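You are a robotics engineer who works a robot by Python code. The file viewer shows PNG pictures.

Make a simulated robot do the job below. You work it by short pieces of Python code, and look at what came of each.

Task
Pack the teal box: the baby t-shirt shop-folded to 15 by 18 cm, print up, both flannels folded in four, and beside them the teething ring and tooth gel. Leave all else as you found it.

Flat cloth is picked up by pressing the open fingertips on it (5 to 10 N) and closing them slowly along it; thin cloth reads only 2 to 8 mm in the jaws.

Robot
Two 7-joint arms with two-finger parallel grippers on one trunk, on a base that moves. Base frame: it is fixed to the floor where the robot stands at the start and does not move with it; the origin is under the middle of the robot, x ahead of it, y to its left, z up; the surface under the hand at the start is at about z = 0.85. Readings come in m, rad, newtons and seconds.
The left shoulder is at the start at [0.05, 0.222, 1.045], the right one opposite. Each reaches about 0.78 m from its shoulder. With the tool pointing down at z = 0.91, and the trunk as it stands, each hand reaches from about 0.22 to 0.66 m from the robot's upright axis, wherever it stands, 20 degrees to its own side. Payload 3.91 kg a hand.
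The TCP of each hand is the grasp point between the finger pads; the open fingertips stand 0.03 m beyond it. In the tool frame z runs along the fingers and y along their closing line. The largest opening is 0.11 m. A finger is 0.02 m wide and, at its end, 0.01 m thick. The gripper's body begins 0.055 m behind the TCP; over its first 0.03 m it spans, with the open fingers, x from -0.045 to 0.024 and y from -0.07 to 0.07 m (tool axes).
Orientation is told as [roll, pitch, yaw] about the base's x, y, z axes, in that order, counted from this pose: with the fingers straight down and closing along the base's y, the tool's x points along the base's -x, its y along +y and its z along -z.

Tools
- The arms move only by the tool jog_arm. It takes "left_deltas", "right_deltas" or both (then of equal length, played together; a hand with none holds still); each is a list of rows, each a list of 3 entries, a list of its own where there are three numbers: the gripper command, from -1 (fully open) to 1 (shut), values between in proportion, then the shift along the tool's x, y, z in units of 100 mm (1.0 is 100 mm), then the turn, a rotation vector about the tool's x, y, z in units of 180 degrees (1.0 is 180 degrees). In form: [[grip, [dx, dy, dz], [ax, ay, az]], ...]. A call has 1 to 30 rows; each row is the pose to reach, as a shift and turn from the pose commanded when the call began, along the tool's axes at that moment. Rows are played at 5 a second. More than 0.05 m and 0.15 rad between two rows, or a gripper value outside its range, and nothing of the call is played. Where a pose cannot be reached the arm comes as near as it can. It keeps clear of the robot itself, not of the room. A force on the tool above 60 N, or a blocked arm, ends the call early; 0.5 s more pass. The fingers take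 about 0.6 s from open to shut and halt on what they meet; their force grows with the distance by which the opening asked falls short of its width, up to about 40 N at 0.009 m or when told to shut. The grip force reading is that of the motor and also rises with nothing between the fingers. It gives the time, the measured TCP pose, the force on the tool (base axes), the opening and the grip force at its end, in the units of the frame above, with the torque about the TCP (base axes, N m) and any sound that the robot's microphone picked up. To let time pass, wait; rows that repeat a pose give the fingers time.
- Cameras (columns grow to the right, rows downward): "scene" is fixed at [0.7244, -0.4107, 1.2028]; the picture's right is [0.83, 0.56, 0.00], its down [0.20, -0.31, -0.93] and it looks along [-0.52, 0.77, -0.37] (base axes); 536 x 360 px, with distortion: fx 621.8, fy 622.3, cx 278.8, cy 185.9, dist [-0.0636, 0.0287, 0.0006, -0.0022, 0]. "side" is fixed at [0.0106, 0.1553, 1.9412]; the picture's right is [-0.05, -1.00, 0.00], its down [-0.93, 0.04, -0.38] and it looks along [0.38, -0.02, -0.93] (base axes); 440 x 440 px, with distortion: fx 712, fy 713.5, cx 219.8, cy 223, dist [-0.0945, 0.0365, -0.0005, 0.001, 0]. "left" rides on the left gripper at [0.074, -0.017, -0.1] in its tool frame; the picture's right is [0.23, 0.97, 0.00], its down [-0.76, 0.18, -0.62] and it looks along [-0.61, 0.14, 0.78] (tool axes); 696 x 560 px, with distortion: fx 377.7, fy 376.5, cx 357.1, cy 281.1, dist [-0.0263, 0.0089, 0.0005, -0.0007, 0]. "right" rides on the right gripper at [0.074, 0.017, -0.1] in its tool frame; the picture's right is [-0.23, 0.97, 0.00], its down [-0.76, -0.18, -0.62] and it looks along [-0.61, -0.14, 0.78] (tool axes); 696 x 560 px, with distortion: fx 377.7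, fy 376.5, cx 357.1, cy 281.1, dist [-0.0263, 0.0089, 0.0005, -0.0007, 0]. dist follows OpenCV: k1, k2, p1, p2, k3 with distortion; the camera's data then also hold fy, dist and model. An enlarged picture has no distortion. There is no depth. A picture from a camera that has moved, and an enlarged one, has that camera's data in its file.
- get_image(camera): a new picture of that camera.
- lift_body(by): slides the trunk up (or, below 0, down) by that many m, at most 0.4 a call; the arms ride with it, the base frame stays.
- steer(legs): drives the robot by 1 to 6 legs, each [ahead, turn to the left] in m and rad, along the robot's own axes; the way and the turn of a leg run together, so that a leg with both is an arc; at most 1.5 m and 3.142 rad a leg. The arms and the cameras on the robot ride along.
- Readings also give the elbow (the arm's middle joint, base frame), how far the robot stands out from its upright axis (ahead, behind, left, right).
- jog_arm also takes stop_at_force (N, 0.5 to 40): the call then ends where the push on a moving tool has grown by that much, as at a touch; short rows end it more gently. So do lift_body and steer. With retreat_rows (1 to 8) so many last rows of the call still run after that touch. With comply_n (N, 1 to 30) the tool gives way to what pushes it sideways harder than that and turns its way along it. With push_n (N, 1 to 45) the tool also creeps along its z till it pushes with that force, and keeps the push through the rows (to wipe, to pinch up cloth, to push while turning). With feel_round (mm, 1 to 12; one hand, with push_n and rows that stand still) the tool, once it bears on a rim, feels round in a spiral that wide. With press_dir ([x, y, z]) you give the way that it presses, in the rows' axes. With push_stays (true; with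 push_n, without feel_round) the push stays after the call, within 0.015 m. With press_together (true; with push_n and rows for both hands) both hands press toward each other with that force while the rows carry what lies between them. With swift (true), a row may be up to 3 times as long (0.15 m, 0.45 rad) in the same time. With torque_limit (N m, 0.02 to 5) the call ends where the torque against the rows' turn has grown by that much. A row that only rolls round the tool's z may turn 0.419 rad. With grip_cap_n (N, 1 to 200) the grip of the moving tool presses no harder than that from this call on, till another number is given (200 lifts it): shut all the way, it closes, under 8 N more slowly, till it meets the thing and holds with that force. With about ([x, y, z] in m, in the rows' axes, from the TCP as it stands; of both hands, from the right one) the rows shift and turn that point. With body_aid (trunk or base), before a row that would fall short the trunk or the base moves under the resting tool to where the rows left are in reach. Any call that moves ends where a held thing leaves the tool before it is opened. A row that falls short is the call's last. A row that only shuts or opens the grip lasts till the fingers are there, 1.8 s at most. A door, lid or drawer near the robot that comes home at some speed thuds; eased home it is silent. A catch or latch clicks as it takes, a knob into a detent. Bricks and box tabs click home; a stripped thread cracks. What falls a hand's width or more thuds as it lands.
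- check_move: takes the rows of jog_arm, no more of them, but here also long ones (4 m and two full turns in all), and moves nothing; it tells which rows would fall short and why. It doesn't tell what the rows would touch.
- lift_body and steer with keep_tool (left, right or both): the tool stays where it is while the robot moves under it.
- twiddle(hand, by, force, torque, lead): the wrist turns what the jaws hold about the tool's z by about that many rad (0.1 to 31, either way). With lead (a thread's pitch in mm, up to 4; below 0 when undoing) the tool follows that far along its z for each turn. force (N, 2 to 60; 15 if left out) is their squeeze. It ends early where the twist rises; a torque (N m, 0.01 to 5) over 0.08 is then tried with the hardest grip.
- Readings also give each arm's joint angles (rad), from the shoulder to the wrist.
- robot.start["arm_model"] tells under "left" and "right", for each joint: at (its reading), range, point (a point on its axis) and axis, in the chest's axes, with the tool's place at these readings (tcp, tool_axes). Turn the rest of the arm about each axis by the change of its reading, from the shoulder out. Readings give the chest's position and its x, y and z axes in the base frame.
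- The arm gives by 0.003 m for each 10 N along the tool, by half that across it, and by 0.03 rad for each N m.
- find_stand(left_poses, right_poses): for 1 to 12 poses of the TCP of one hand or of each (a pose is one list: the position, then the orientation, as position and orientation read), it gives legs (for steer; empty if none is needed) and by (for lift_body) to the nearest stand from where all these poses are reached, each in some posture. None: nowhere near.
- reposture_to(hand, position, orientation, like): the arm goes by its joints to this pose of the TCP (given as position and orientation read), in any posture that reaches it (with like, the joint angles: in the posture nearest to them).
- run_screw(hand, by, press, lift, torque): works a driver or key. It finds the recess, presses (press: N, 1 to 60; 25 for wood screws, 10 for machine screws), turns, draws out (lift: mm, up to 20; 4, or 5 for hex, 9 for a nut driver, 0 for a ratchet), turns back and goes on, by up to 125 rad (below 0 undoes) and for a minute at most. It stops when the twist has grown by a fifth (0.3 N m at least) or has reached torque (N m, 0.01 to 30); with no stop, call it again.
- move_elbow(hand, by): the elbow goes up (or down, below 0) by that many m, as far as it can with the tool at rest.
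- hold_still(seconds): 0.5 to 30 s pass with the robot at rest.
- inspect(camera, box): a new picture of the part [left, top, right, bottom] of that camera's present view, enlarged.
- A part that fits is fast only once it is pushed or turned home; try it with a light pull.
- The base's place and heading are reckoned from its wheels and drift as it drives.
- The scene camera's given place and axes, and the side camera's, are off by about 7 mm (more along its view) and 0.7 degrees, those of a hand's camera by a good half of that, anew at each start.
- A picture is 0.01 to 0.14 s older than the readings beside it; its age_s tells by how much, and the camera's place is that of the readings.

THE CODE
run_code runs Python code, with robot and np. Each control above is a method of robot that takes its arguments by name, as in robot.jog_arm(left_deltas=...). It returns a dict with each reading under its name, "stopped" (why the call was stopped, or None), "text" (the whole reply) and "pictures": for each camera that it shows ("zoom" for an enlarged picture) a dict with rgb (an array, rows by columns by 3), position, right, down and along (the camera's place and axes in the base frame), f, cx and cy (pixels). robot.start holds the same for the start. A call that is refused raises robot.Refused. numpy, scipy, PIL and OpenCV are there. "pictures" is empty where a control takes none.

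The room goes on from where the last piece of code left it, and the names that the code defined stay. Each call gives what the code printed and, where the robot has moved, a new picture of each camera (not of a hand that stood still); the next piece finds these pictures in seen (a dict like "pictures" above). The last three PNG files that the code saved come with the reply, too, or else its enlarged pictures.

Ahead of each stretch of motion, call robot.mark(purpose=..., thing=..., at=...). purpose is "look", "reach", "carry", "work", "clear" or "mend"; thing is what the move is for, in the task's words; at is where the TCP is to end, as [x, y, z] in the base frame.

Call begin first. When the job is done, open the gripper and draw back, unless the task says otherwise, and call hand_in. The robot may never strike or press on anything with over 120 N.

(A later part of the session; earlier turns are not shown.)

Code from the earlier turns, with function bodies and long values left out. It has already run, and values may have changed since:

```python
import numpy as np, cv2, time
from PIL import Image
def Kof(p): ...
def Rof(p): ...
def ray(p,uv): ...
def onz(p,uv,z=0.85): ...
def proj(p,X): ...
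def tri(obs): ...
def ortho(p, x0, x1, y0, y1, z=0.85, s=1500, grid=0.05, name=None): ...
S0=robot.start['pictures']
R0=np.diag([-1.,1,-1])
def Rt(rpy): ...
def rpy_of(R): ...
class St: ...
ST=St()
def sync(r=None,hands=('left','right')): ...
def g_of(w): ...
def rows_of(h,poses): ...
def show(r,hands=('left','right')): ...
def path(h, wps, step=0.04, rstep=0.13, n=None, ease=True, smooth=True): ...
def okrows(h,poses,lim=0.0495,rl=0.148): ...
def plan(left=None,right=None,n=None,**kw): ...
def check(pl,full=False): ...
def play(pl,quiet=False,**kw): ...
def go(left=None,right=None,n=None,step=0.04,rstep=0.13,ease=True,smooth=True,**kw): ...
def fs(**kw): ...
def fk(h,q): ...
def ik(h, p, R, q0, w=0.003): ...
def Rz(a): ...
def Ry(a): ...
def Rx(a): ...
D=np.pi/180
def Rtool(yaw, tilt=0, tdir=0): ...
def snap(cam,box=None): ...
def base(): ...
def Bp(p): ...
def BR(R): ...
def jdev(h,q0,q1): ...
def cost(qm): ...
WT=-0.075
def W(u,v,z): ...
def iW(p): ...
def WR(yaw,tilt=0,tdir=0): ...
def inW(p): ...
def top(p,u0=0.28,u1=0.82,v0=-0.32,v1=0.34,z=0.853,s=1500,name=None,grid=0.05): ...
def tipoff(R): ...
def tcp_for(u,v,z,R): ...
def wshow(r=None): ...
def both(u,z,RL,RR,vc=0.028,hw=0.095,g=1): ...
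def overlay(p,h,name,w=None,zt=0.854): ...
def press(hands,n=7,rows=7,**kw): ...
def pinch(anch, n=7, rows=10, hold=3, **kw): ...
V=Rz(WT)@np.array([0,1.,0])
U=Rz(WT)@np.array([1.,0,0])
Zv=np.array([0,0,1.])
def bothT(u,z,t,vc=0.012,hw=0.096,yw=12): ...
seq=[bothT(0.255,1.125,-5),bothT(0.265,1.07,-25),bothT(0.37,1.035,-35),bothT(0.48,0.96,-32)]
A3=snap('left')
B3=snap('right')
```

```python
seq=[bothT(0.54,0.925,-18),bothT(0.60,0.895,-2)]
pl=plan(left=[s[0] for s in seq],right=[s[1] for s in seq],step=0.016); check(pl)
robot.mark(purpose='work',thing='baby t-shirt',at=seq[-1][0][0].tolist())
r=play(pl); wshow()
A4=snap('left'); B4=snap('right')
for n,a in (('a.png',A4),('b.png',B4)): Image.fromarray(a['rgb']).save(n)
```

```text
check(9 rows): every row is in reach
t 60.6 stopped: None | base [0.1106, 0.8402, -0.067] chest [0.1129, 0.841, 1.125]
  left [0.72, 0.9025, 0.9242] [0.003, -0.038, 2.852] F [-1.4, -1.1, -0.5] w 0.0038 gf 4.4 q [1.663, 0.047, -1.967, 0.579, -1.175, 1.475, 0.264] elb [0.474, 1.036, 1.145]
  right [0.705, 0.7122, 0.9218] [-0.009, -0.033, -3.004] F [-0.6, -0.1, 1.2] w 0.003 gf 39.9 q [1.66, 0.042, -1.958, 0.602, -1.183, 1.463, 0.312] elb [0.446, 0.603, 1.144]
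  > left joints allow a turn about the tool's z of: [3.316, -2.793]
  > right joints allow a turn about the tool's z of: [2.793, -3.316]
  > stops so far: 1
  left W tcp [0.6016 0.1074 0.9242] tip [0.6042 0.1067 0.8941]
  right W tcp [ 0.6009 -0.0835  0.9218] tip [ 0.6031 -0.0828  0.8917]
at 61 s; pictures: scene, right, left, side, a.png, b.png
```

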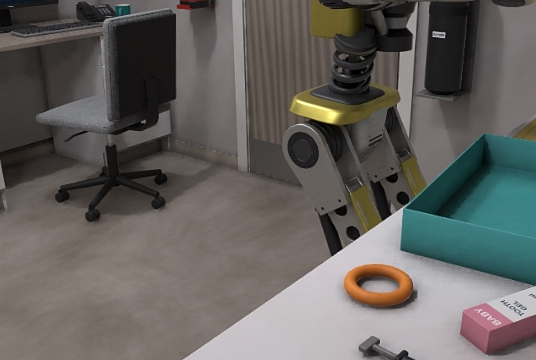

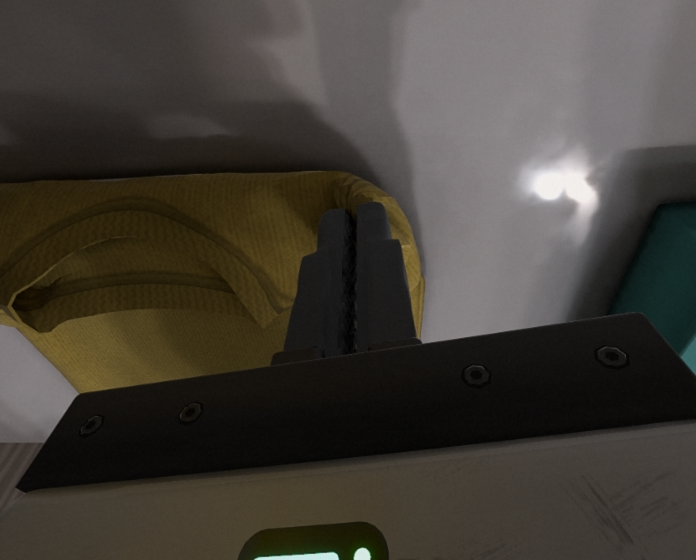

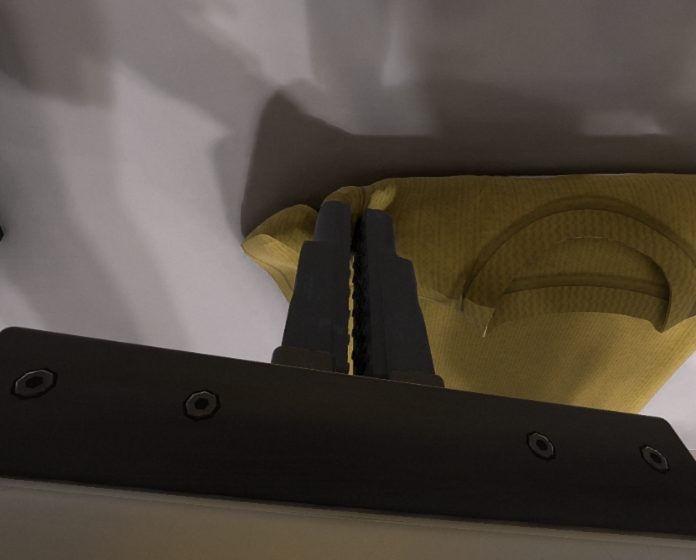

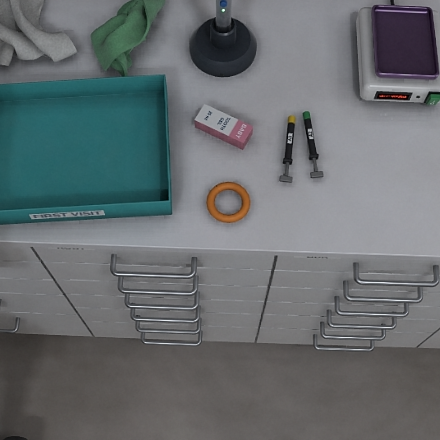

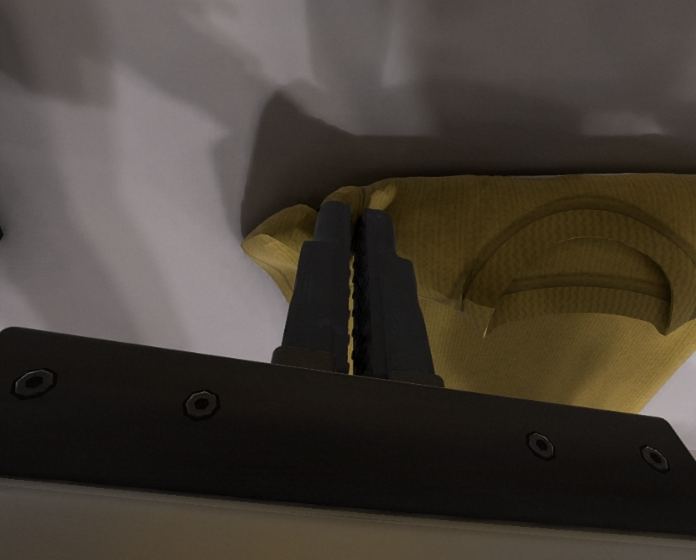

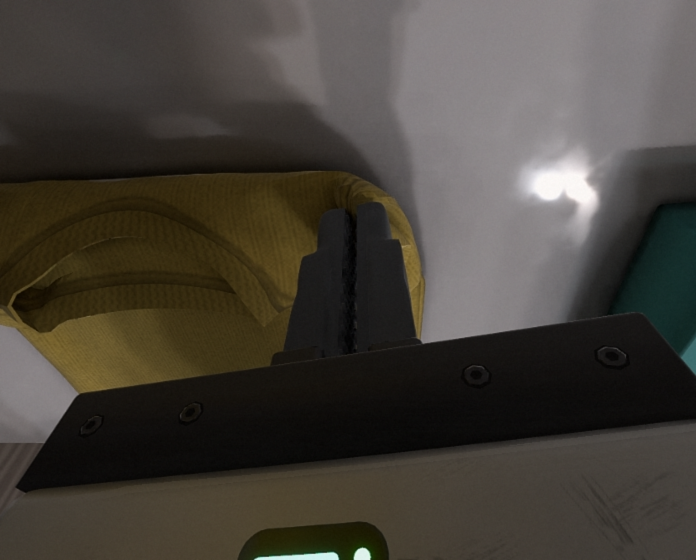

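```python
def cur(h): return ST.cmd[h][0].copy(),ST.cmd[h][1].copy(),ST.cmd[h][2]
def setg(gs,rows=2,**kw):
    pl={h:[(ST.cmd[h][0].copy(),ST.cmd[h][1],g)]*rows for h,g in gs.items()}
    return play(pl,quiet=True,**kw)
lookL=(W(0.47,0.19,1.16),WR(180,28),-1); lookR=(W(0.47,-0.17,1.16),WR(180,28),-1)
robot.mark(purpose='clear',thing='baby t-shirt',at=lookL[0].tolist())
pl=plan(left=[(cur('left')[0]+0.05*Zv+0.008*U,WR(170,6),g_of(0.05)),(W(0.56,0.14,1.08),WR(175,18),-0.5),lookL],right=[(cur('right')[0]+0.05*Zv+0.008*U,WR(190,6),g_of(0.05)),(W(0.56,-0.12,1.08),WR(185,18),-0.5),lookR])
pl={h:[(cur(h)[0],cur(h)[1],g_of(0.04))]+[(p,R,min(g,g_of(0.04))) for p,R,g in o] for h,o in pl.items()}
r=play(pl)
A=snap('left'); B=snap('right'); top(A,name='a.png'); top(B,name='b.png');
```

```text
t 63.9 stopped: None | base [0.1106, 0.8402, -0.067] chest [0.1129, 0.8409, 1.1249]
  left [0.5959, 0.9946, 1.1599] [-0.002, 0.487, 3.065] F [0.8, 1.1, -2.3] w 0.1099 gf 0.1 q [2.461, 0.738, -2.018, 1.817, -1.316, 1.34, 0.972] elb [0.3421, 1.236, 1.3]
  right [0.5687, 0.6357, 1.1575] [0.002, 0.485, 3.072] F [1.7, -0.7, 1.2] w 0.1097 gf 0.1 q [2.456, 0.717, -2.005, 1.831, -1.321, 1.346, 1.023] elb [0.292, 0.424, 1.302]
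  > left joints allow a turn about the tool's z of: [4.014, -2.094]
  > right joints allow a turn about the tool's z of: [2.094, -4.014]
  > stops so far: 1
at 64 s; pictures: scene, right, left, side, a.png, b.png
```

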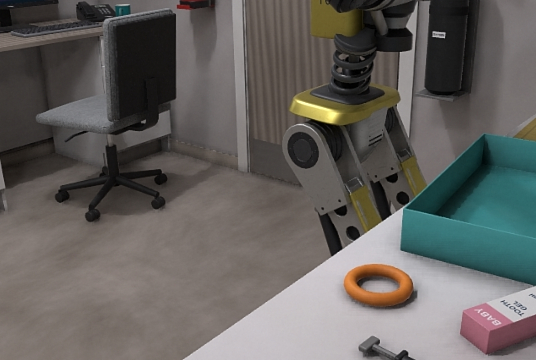

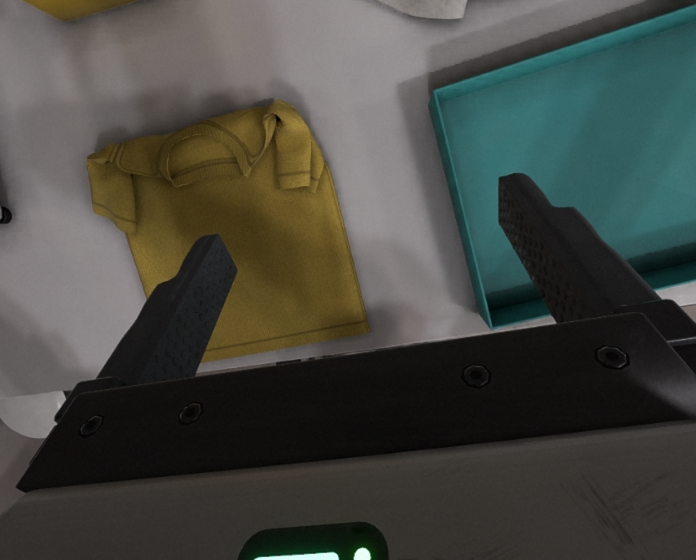

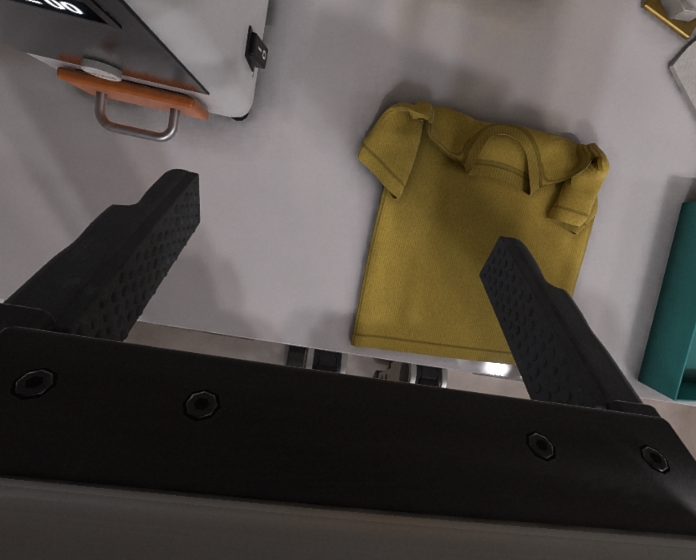

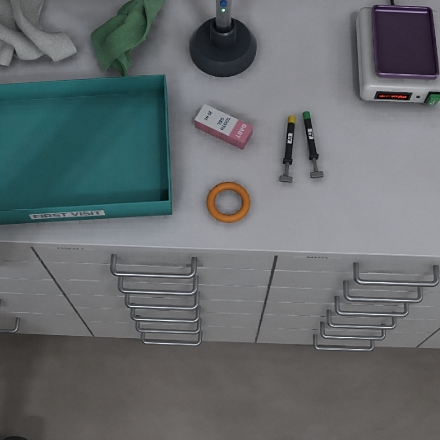

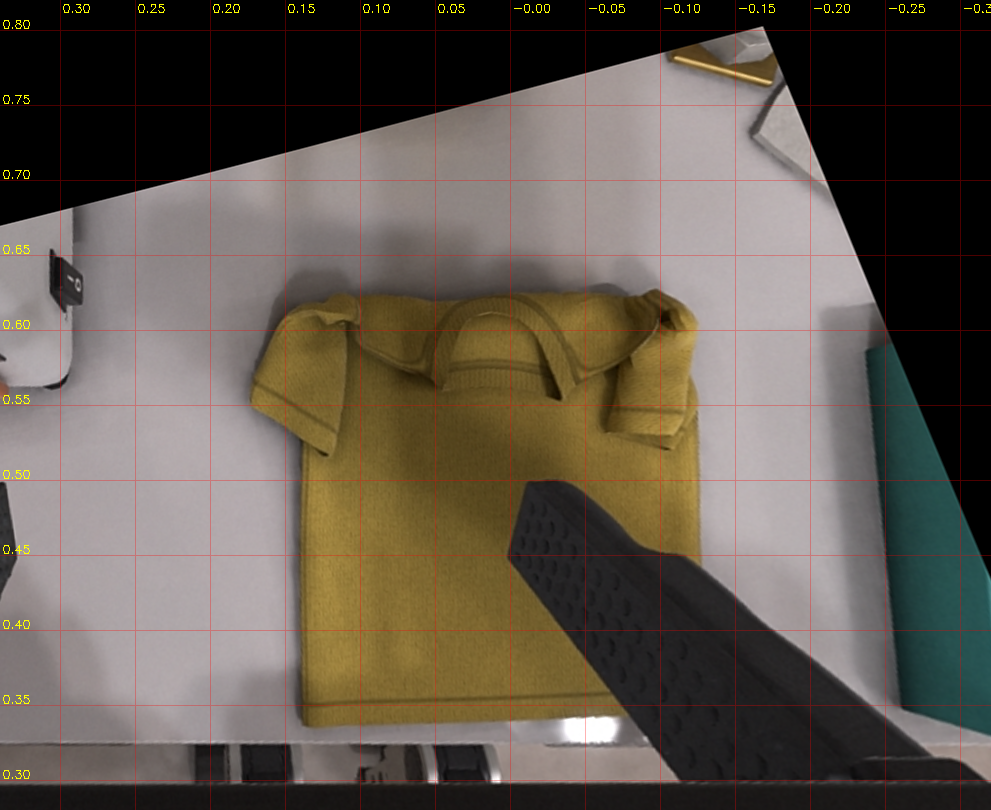

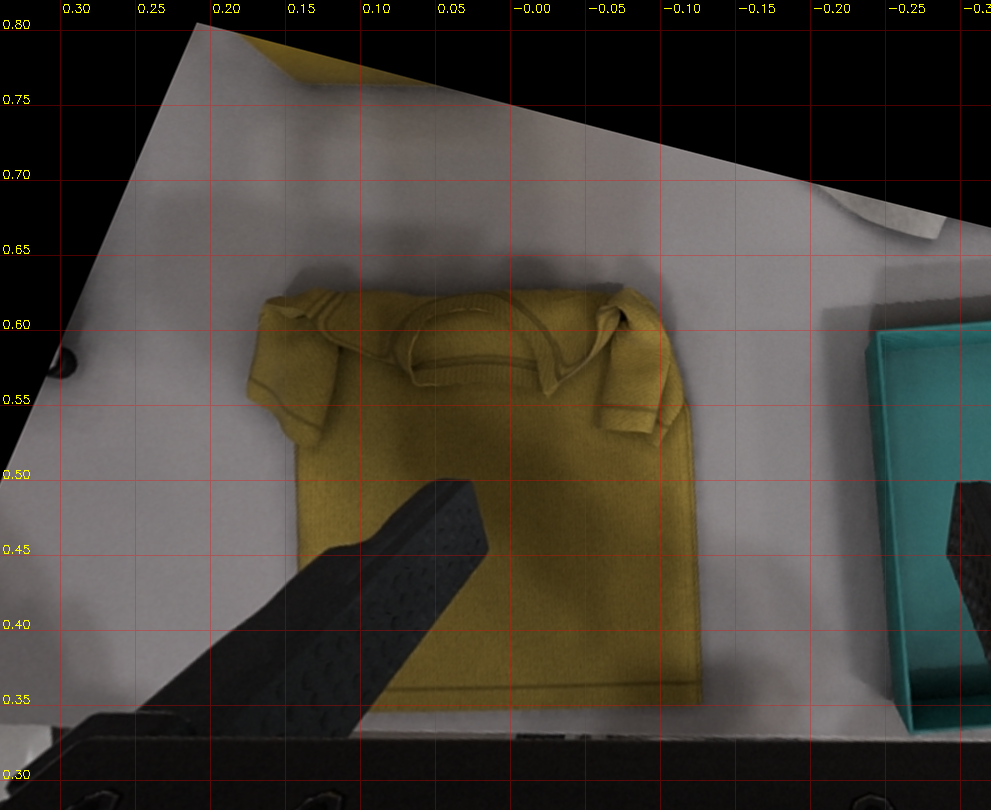

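```python
ZA=snap('left',[345,80,625,260]); ZB=snap('right',[70,80,350,260])
top(ZA,0.49,0.65,-0.16,0.21,s=3200,name='a.png',grid=0.02); top(ZB,0.49,0.65,-0.16,0.21,s=3200,name='b.png',grid=0.02);
def t2(a,b,pa=None,pb=None,z=0.853):
    # a,b: apparent (u,v) in the two top views
    pa=pa or ZA; pb=pb or ZB
    X,e=tri([(pa,proj(pa,W(*a,z))),(pb,proj(pb,W(*b,z)))]); return iW(X).round(4),e[0]
```

```text
at 64 s; pictures: a.png, b.png
```

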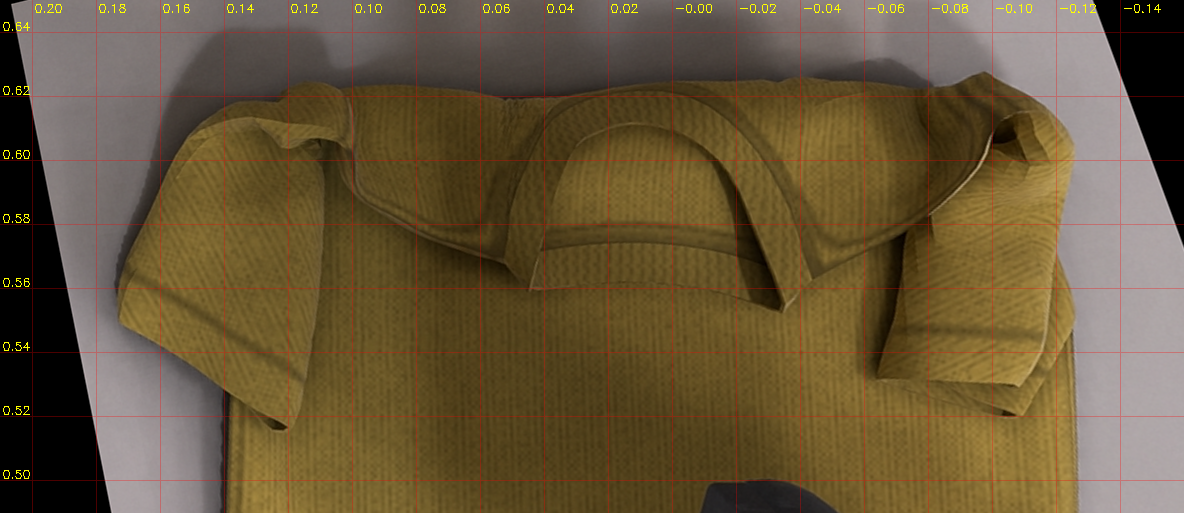

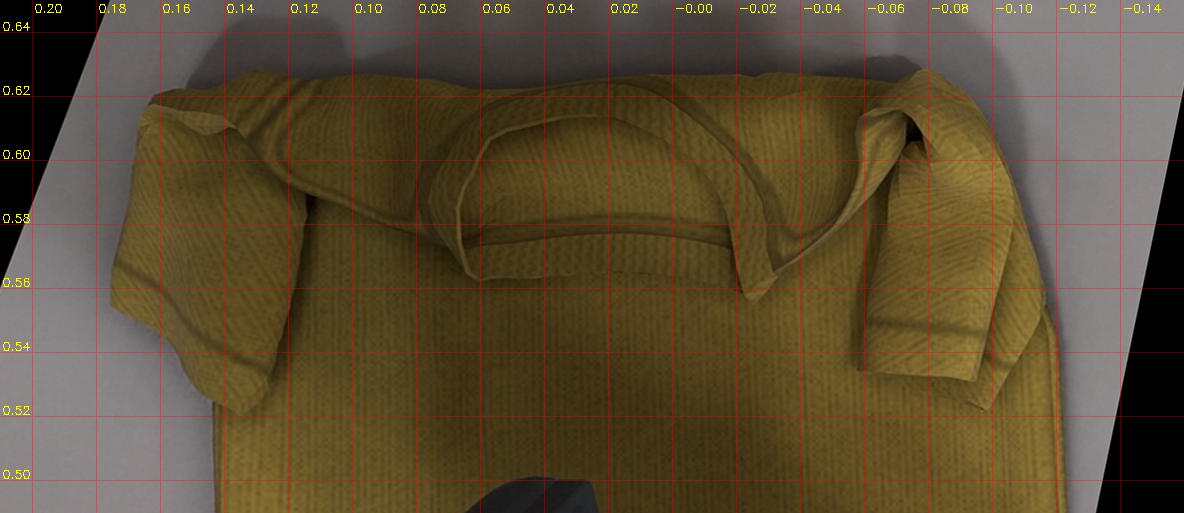

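```python
def tp(u,v,z,R,g): return (tcp_for(u,v,z,R),R,g)
vc=0.013
ap=plan(left=[tp(0.535,0.05,0.97,WR(180,10),-1),tp(0.54,vc,0.885,WR(180,3),-1),tp(0.542,vc,0.8575,WR(180,2),-1)],step=0.03)
check(ap)
sw=[tp(0.58,vc,0.8565,WR(180,6),-1),tp(0.63,vc,0.8565,WR(180,17),-1),tp(0.675,vc,0.857,WR(180,29),-1),tp(0.715,vc,0.859,WR(180,41),-1)]
check(plan(left=[ap['left'][-1]]+sw,step=0.03))
robot.mark(purpose='mend',thing='baby t-shirt',at=ap['left'][-1][0].tolist())
r=play(ap); wshow()
```

```text
check(13 rows): every row is in reach
check(20 rows): every row is in reach
t 67.2 stopped: None | base [0.1106, 0.8402, -0.067] chest [0.1129, 0.8411, 1.1251]
  left [0.6554, 0.8131, 0.8865] [-0.005, 0.033, 3.065] F [0.6, 0.6, 0.8] w 0.1099 gf 0.0 q [1.712, 0.009, -2.059, 0.986, -1.199, 1.239, 0.876] elb [0.472, 1.025, 1.158]
  > left joints allow a turn about the tool's z of: [3.84, -2.269]
  > stops so far: 1
  left W tcp [0.5439 0.0134 0.8865] tip [0.5416 0.0135 0.8564]
  right W tcp [ 0.4711 -0.1695  1.1577] tip [ 0.4763 -0.1695  1.1265]
at 67 s; pictures: scene, left, side
```

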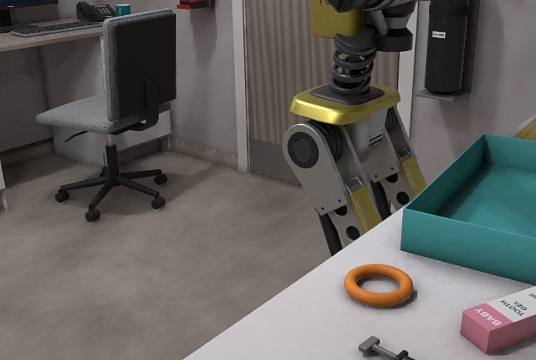

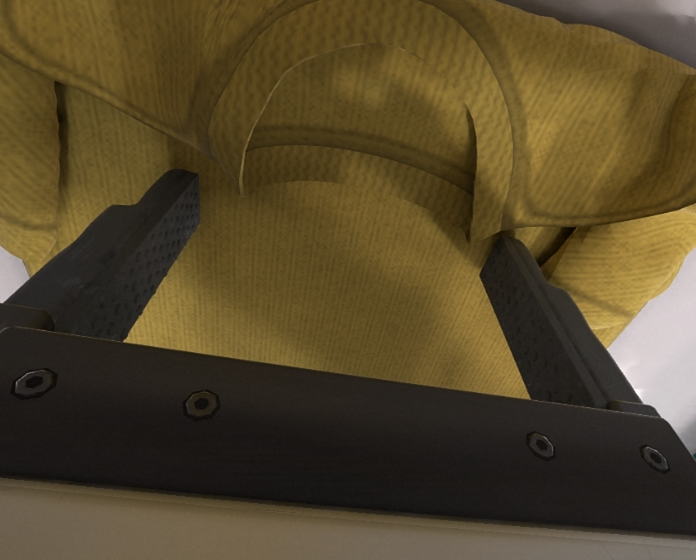

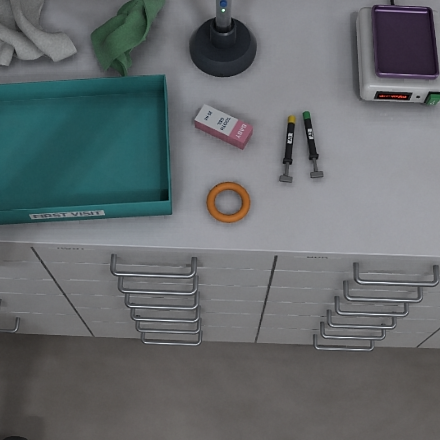

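```python
robot.mark(purpose='mend',thing='baby t-shirt',at=sw[2][0].tolist())
r=go(left=sw[:3],step=0.012); wshow()
B=snap('right'); Image.fromarray(B['rgb']).save('a.png')
```

```text
t 69.9 stopped: None | base [0.1106, 0.8402, -0.067] chest [0.1129, 0.8411, 1.1251]
  left [0.7806, 0.8038, 0.8869] [0.0, 0.501, 3.067] F [-0.2, 0.9, -1.4] w 0.1099 gf 0.0 q [1.593, -0.157, -2.143, 0.555, -1.419, 0.915, 0.791] elb [0.464, 0.978, 1.121]
  > left joints allow a turn about the tool's z of: [3.665, -2.269]
  > stops so far: 1
  left W tcp [0.6695 0.0135 0.8869] tip [0.6751 0.0135 0.8558]
  right W tcp [ 0.4711 -0.1694  1.1578] tip [ 0.4763 -0.1694  1.1266]
at 70 s; pictures: scene, left, side, a.png
```

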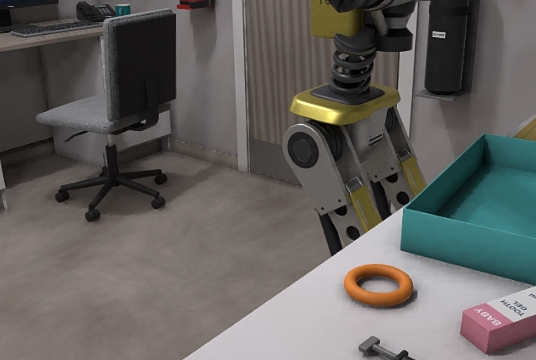

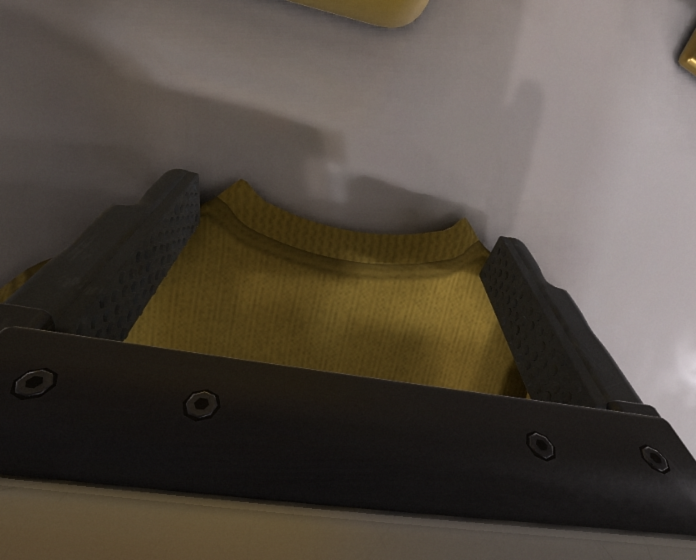

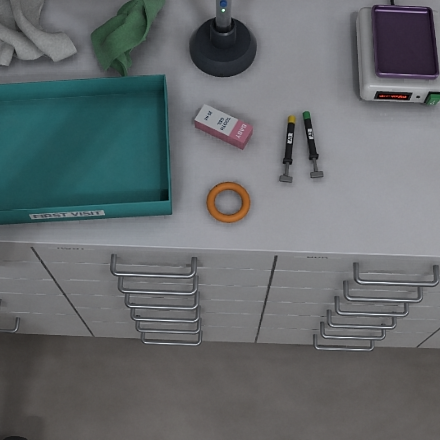

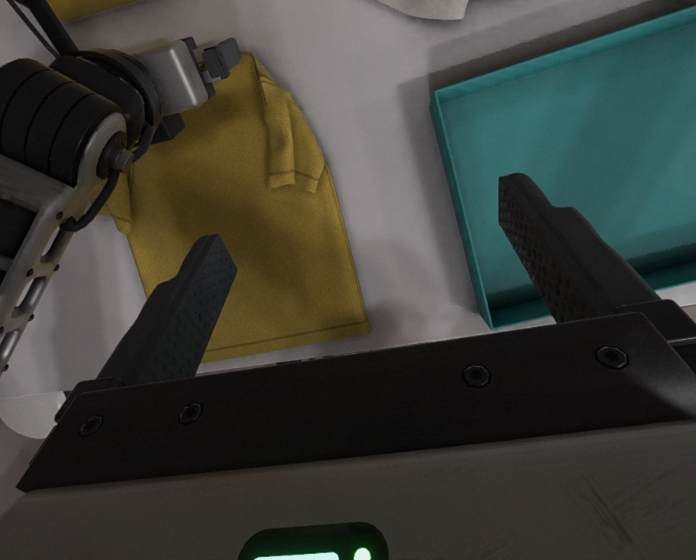

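```python
lookL=(W(0.50,0.17,1.10),WR(180,28),-1)
robot.mark(purpose='clear',thing='baby t-shirt',at=lookL[0].tolist())
r=go(left=[tp(0.675,0.018,0.90,WR(180,31),-1),lookL])
A=snap('left'); B=snap('right')
def zbox(cam,u0,u1,v0,v1,z=0.855,pad=5):
    p=snap(cam); c=proj(p,np.array([W(u,v,z) for u in(u0,u1) for v in(v0,v1)])); c=c[c[:,0]>-9000]
    H,Wd=p['rgb'].shape[:2]
    b=[int(max(0,c[:,0].min()-pad)),int(max(0,c[:,1].min()-pad)),int(min(Wd,c[:,0].max()+pad)),int(min(H,c[:,1].max()+pad))]
    return snap(cam,b)
def stereo(u0,u1,v0,v1,s=2400,grid=0.02,cams=('left','right')):
    global ZA,ZB
    if 'left' in cams: ZA=zbox('left',u0,u1,v0,v1); top(ZA,u0,u1,v0,v1,s=s,name='a.png',grid=grid)
    if 'right' in cams: ZB=zbox('right',u0,u1,v0,v1); top(ZB,u0,u1,v0,v1,s=s,name='b.png',grid=grid)
stereo(0.32,0.73,-0.18,0.22)
```

```text
t 72.4 stopped: None | base [0.1106, 0.8402, -0.067] chest [0.1129, 0.841, 1.1254]
  left [0.6236, 0.9725, 1.0997] [0.0, 0.49, 3.063] F [0.6, -0.7, -1.2] w 0.1099 gf 0.1 q [2.405, 0.628, -2.175, 1.813, -1.372, 1.126, 1.042] elb [0.364, 1.21, 1.303]
  > left joints allow a turn about the tool's z of: [4.014, -2.094]
  > stops so far: 1
at 72 s; pictures: scene, left, side, a.png, b.png
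```

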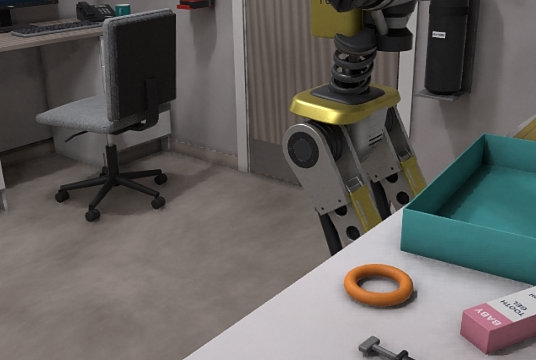

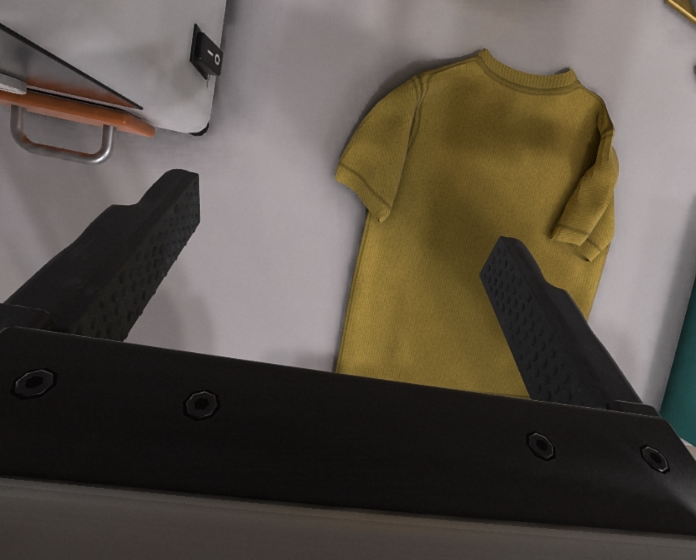

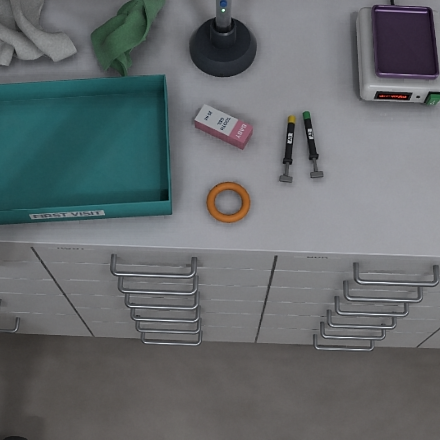

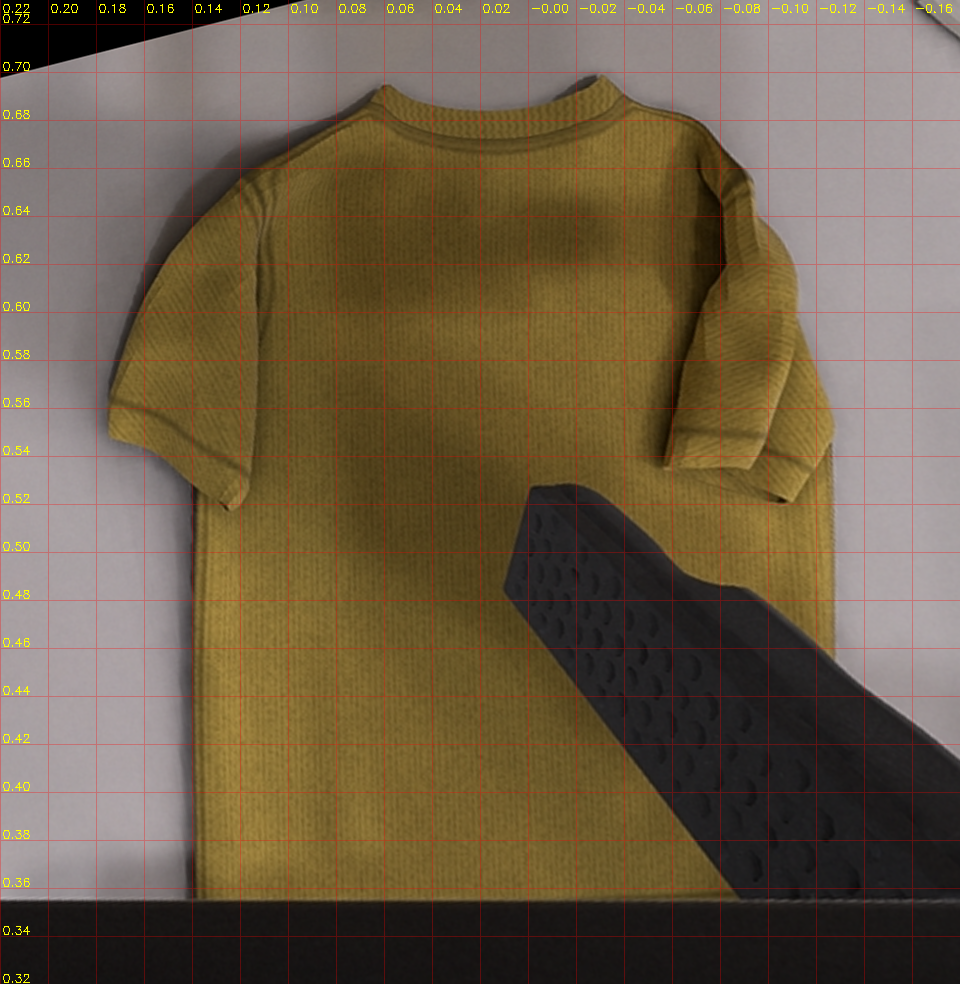

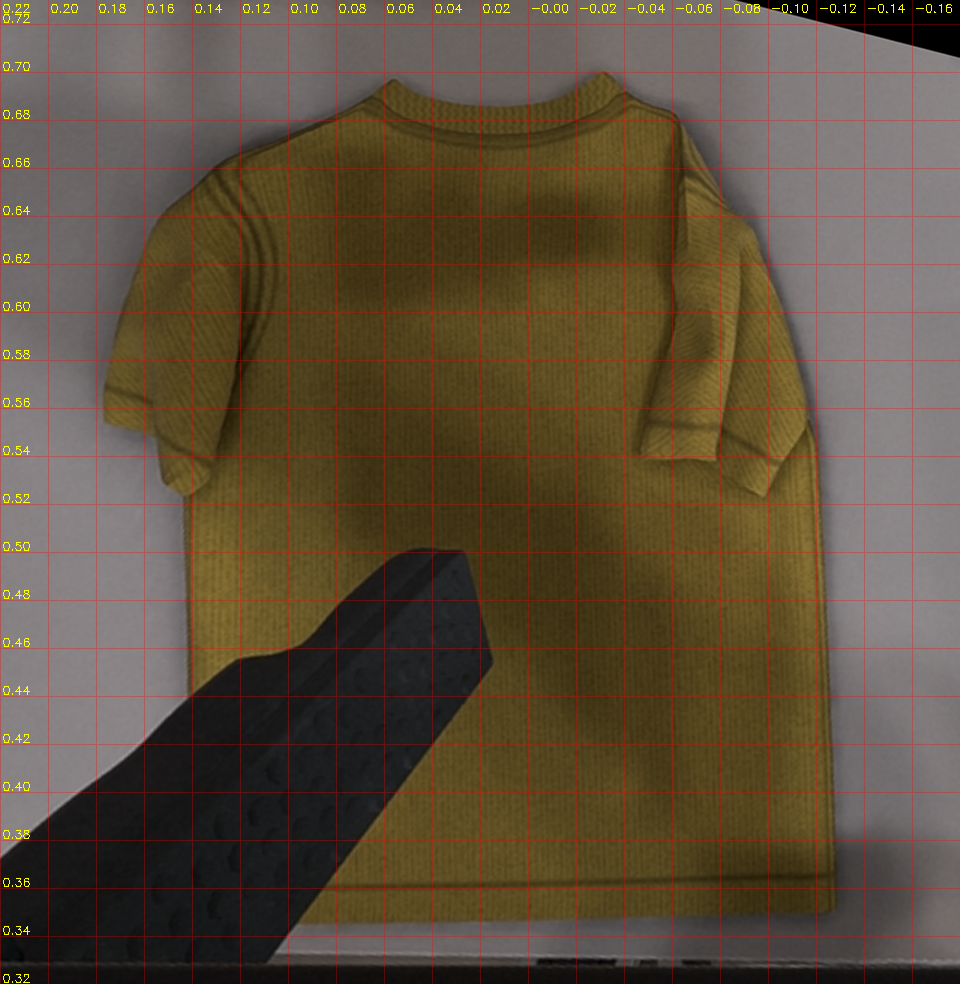

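```python
RLs=WR(172,15,-8); RRh=WR(180,22,0)
hov=dict(left=[tp(0.54,-0.04,0.96,RLs,g_of(0.06)),tp(0.547,-0.068,0.895,RLs,g_of(0.05))],right=[tp(0.365,-0.135,0.95,RRh,g_of(0.04)),tp(0.362,-0.108,0.866,RRh,g_of(0.028))])
pl=plan(**hov,step=0.03); check(pl)
RLe=WR(128,18,-25)
check(plan(left=hov['left']+[tp(0.547,-0.068,0.86,RLs,1),tp(0.56,-0.02,0.91,WR(150,16,-15),1),tp(0.576,0.044,0.865,RLe,1)],right=hov['right']+[tp(0.362,-0.097,0.852,RRh,1),tp(0.362,-0.07,0.885,RRh,1),tp(0.362,-0.02,0.865,RRh,1)]));
```

```text
check(12 rows): every row is in reach
check(17 rows): every row is in reach
at 72 s; pictures: scene, side
```

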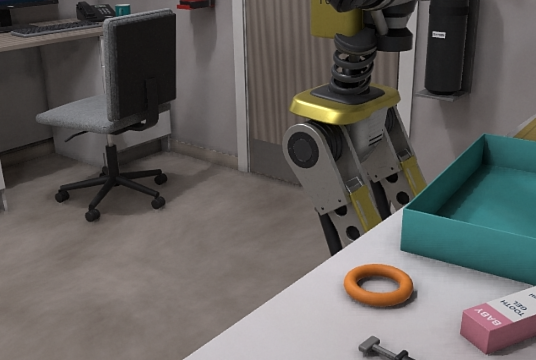

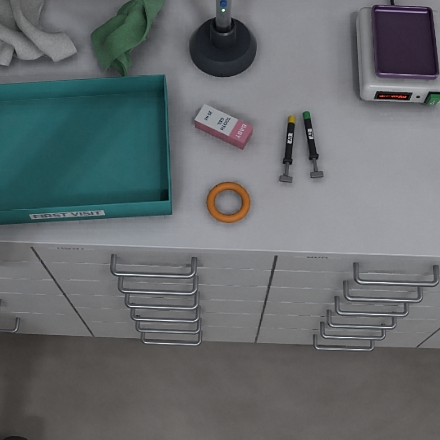

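```python
robot.mark(purpose='reach',thing='baby t-shirt',at=hov['left'][-1][0].tolist())
r=play(pl); wshow()
A2=snap('left'); B2=snap('right'); overlay(A2,'left','a.png',zt=0.863); overlay(B2,'right','b.png')
```

```text
t 75.2 stopped: None | base [0.1106, 0.8402, -0.067] chest [0.1128, 0.8411, 1.1244]
  left [0.6536, 0.7312, 0.9249] [-0.005, 0.257, 2.923] F [-0.1, 0.3, 0.3] w 0.0499 gf 0.1 q [1.822, -0.169, -2.108, 0.983, -1.236, 1.101, 0.927] elb [0.456, 0.974, 1.187]
  right [0.4632, 0.7064, 0.8951] [0.005, 0.379, 3.067] F [0.7, -0.3, 1.6] w 0.0277 gf 0.1 q [2.032, 0.494, -2.251, 2.328, -1.99, 1.073, 1.927] elb [0.387, 0.473, 1.233]
  > left joints allow a turn about the tool's z of: [3.84, -2.269]
  > right joints allow a turn about the tool's z of: [1.222, -5.061]
  > stops so far: 1
  left W tcp [ 0.5483 -0.0684  0.9249] tip [ 0.5463 -0.068   0.8933]
  right W tcp [ 0.3603 -0.1074  0.8951] tip [ 0.3621 -0.1076  0.8635]
at 75 s; pictures: scene, right, left, side, a.png, b.png
```

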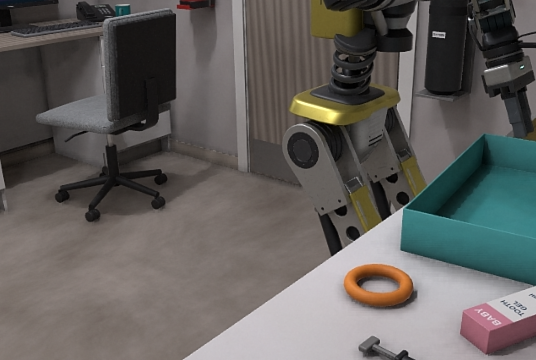

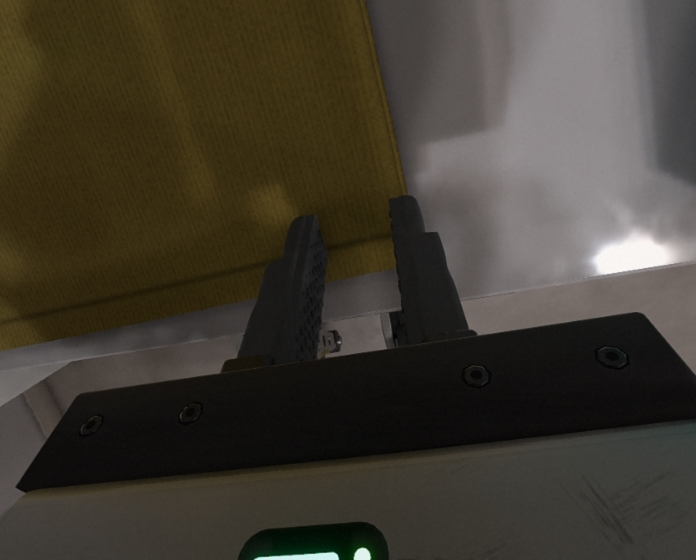

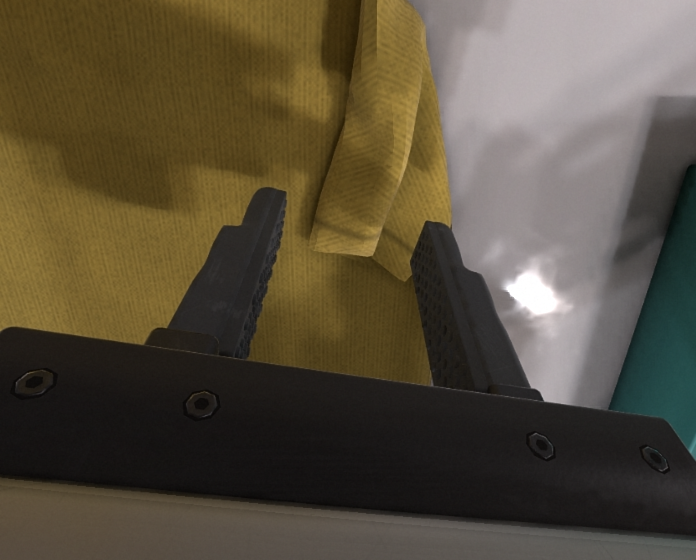

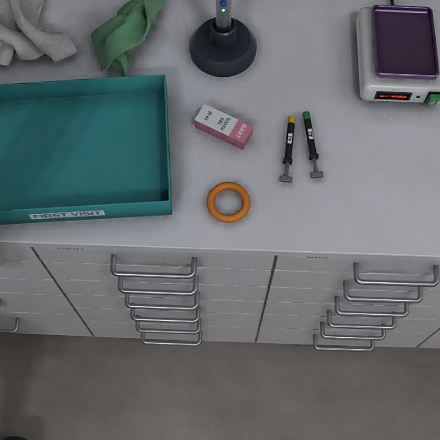

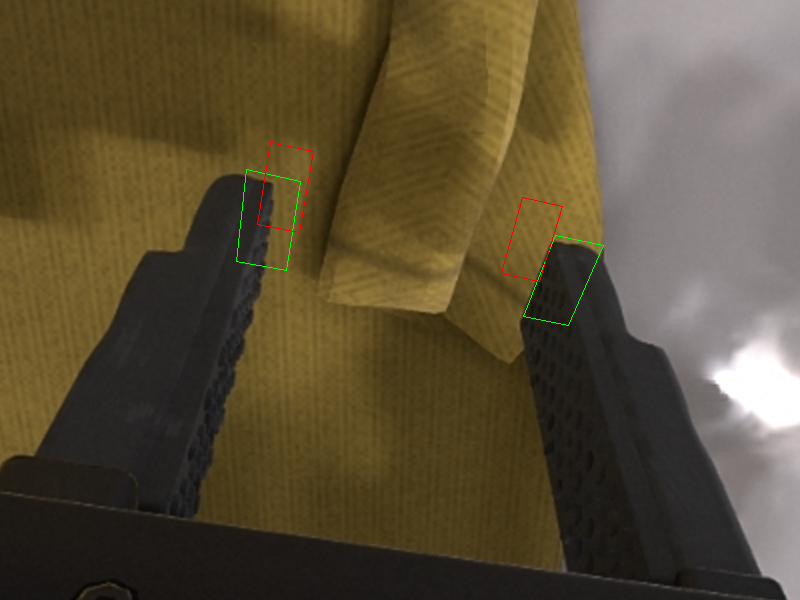

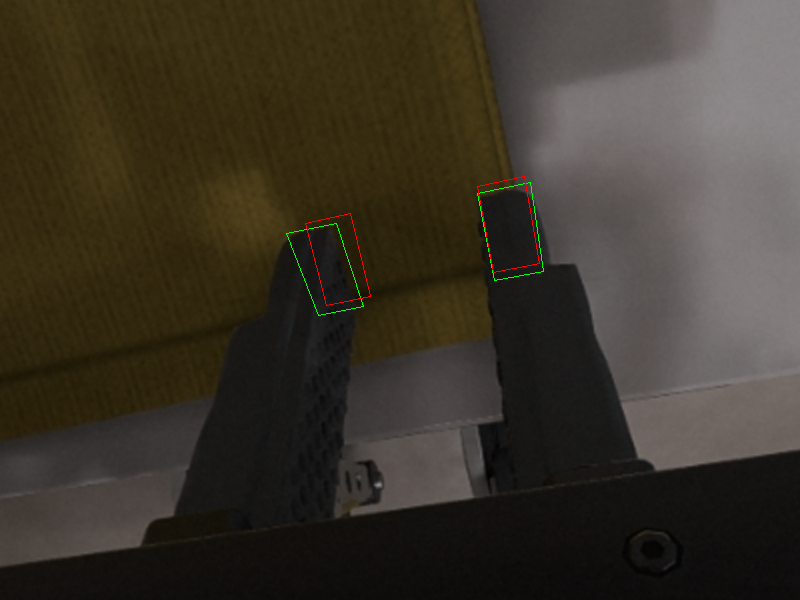

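```python
def closing(w0,rows): return [g_of(w) for w in np.linspace(w0,0.011,rows+1)[1:]]+[1,1,1]
def pinch(anch,n=7,rows=6,pre=0,**kw):
    pl={}
    for h,a in anch.items():
        p,R,g=ST.cmd[h]; w=ST.last[h+'_grip_width']; y=R[:,1].copy(); y[2]=0; y/=np.linalg.norm(y)
        sh=np.zeros(3) if a is None else y*np.sign(y@a)/2
        gs=[g]*pre+closing(w,rows)
        pl[h]=[(p+sh*(w-max(0.004,(1-x)*0.055)),R,x) for x in gs]
    pd=(R.T@np.array([0,0,-1.])).tolist()
    r=play(pl,push_n=n,press_dir=pd,**kw); wshow(); return r
robot.mark(purpose='work',thing='baby t-shirt',at=tcp_for(0.547,-0.067,0.859,RLs).tolist())
pl=plan(left=[tp(0.548,-0.067,0.8595,RLs,g_of(0.05))],right=[tp(0.361,-0.1095,0.8545,RRh,g_of(0.028))],n=4)
eL=pl['left'][-1]; eR=pl['right'][-1]
for g in closing(0.05,4)[:-1]:
    pl['left'].append((eL[0],eL[1],g)); pl['right'].append(eR)
r=play(pl); wshow()
r=press(('right',),rows=4)
if r['right_contact_force'][2]>4.5: r=pinch({'right':V},rows=4)
A2=snap('left'); Image.fromarray(A2['rgb']).save('a.png')
```

```text
t 87.9 stopped: None | base [0.1106, 0.8402, -0.067] chest [0.1128, 0.8411, 1.1244]
  left [0.6546, 0.7322, 0.8897] [-0.005, 0.257, 2.925] F [0.2, 0.6, -0.4] w 0.0038 gf 8.2 q [1.756, -0.183, -2.143, 0.963, -1.269, 1.047, 0.939] elb [0.459, 0.971, 1.167]
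  right [0.4621, 0.7047, 0.8843] [0.003, 0.379, 3.068] F [0.5, 0.0, 2.8] w 0.0277 gf 0.0 q [1.951, 0.527, -2.22, 2.327, -2.047, 1.121, 1.92] elb [0.39, 0.464, 1.212]
  > left joints allow a turn about the tool's z of: [3.84, -2.094]
  > right joints allow a turn about the tool's z of: [1.745, -5.061]
  > stops so far: 1
  left W tcp [ 0.5492 -0.0673  0.8897] tip [ 0.5472 -0.0669  0.8581]
  right W tcp [ 0.3593 -0.1092  0.8843] tip [ 0.3611 -0.1093  0.8527]
  sync right err 0.0021
t 88.9 stopped: None | base [0.1106, 0.8402, -0.067] chest [0.1127, 0.8411, 1.1245]
  right [0.4621, 0.7048, 0.884] [0.002, 0.38, 3.068] F [0.5, -0.4, 6.1] w 0.0277 gf 0.1 q [1.95, 0.527, -2.22, 2.327, -2.051, 1.122, 1.922] elb [0.39, 0.464, 1.211]
  > right joints allow a turn about the tool's z of: [1.745, -5.061]
  > stops so far: 1
  left W tcp [ 0.5491 -0.0673  0.8898] tip [ 0.5471 -0.0669  0.8582]
  right W tcp [ 0.3593 -0.1091  0.884 ] tip [ 0.3611 -0.1091  0.8524]
  sync right err 0.0014
t 90.5 stopped: None | base [0.1106, 0.8402, -0.067] chest [0.1126, 0.841, 1.1245]
  right [0.4624, 0.7154, 0.8842] [0.01, 0.382, 3.072] F [-1.0, -1.5, 7.3] w 0.0024 gf 8.0 q [1.936, 0.485, -2.196, 2.309, -2.037, 1.141, 1.941] elb [0.397, 0.475, 1.21]
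  > right joints allow a turn about the tool's z of: [1.745, -5.236]
  > stops so far: 1
  left W tcp [ 0.5489 -0.0675  0.8899] tip [ 0.5469 -0.067   0.8583]
  right W tcp [ 0.3588 -0.0985  0.8842] tip [ 0.3607 -0.0988  0.8526]
at 91 s; pictures: scene, right, left, side, a.png
```

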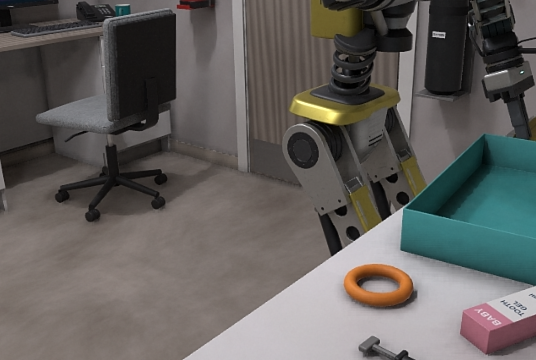

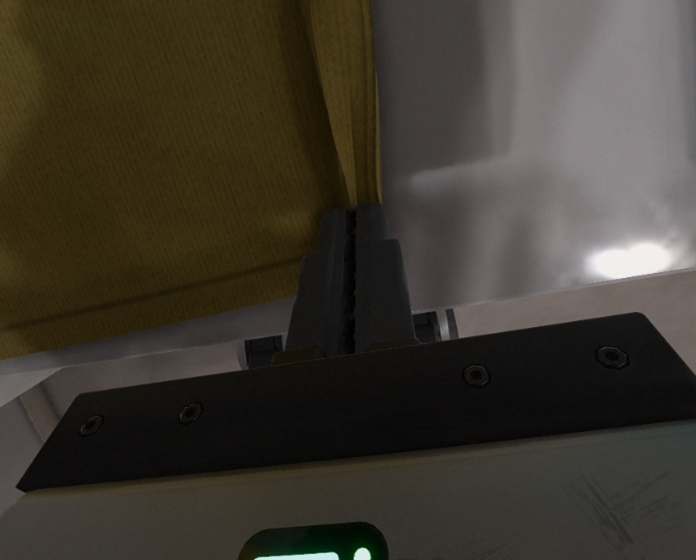

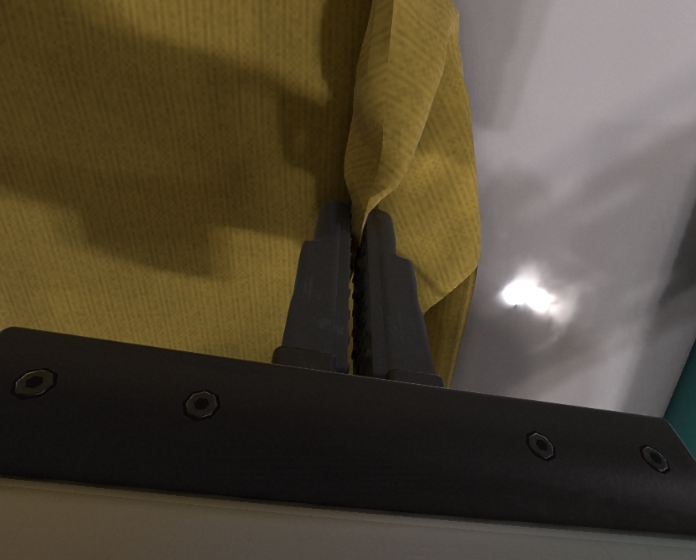

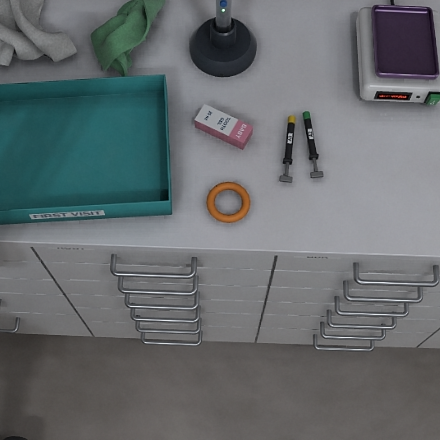

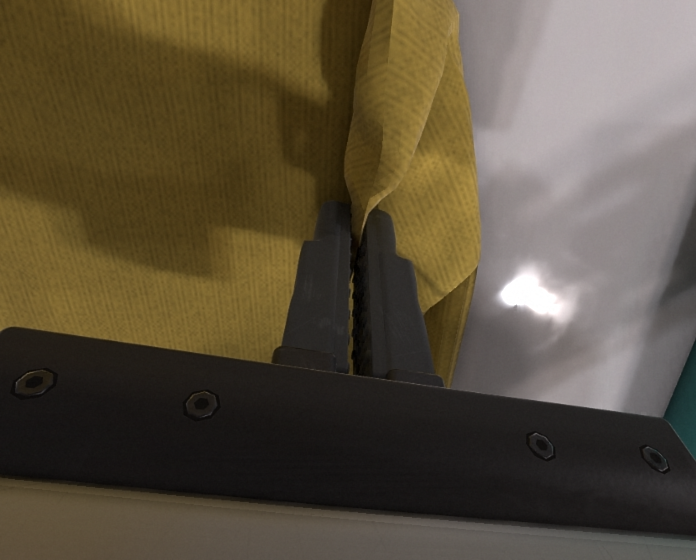

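```python
RLe=WR(135,18,-22)
pl=plan(left=[tp(0.55,-0.058,0.882,WR(168,15,-10),1),tp(0.562,-0.015,0.90,WR(152,16,-15),1),tp(0.572,0.025,0.888,WR(140,17,-20),1),tp(0.576,0.042,0.871,RLe,1)],
        right=[tp(0.361,-0.095,0.868,RRh,1),tp(0.361,-0.076,0.884,RRh,1),tp(0.361,-0.054,0.879,RRh,1),tp(0.361,-0.042,0.867,RRh,1)],step=0.012)
check(pl)
robot.mark(purpose='work',thing='baby t-shirt',at=pl['left'][-1][0].tolist())
r=play(pl); wshow()
A=snap('left'); B=snap('right'); top(A,0.45,0.72,-0.15,0.15,s=2400,name='a.png',grid=0.02); top(B,0.32,0.55,-0.15,0.15,s=2400,name='b.png',grid=0.02);
```

```text
check(13 rows): every row is in reach
t 93.5 stopped: None | base [0.1106, 0.8402, -0.067] chest [0.1129, 0.8412, 1.1248]
  left [0.6872, 0.8359, 0.901] [-0.126, 0.288, 2.262] F [0.2, -0.6, -0.4] w 0.0038 gf 8.0 q [1.792, 0.182, -2.105, 1.237, -1.372, 0.932, 0.218] elb [0.47, 1.078, 1.18]
  right [0.4675, 0.7727, 0.8968] [-0.002, 0.384, 3.067] F [0.7, -1.3, 0.6] w 0.0024 gf 7.8 q [1.925, 0.298, -2.089, 2.204, -1.925, 1.173, 1.995] elb [0.418, 0.528, 1.216]
  > left joints allow a turn about the tool's z of: [3.142, -2.967]
  > right joints allow a turn about the tool's z of: [1.571, -5.236]
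  > stops so far: 1
  left W tcp [0.5739 0.0385 0.901 ] tip [0.5759 0.0419 0.8696]
  right W tcp [ 0.3596 -0.041   0.8968] tip [ 0.3615 -0.0409  0.8652]
at 94 s; pictures: scene, right, left, side, a.png, b.png
```

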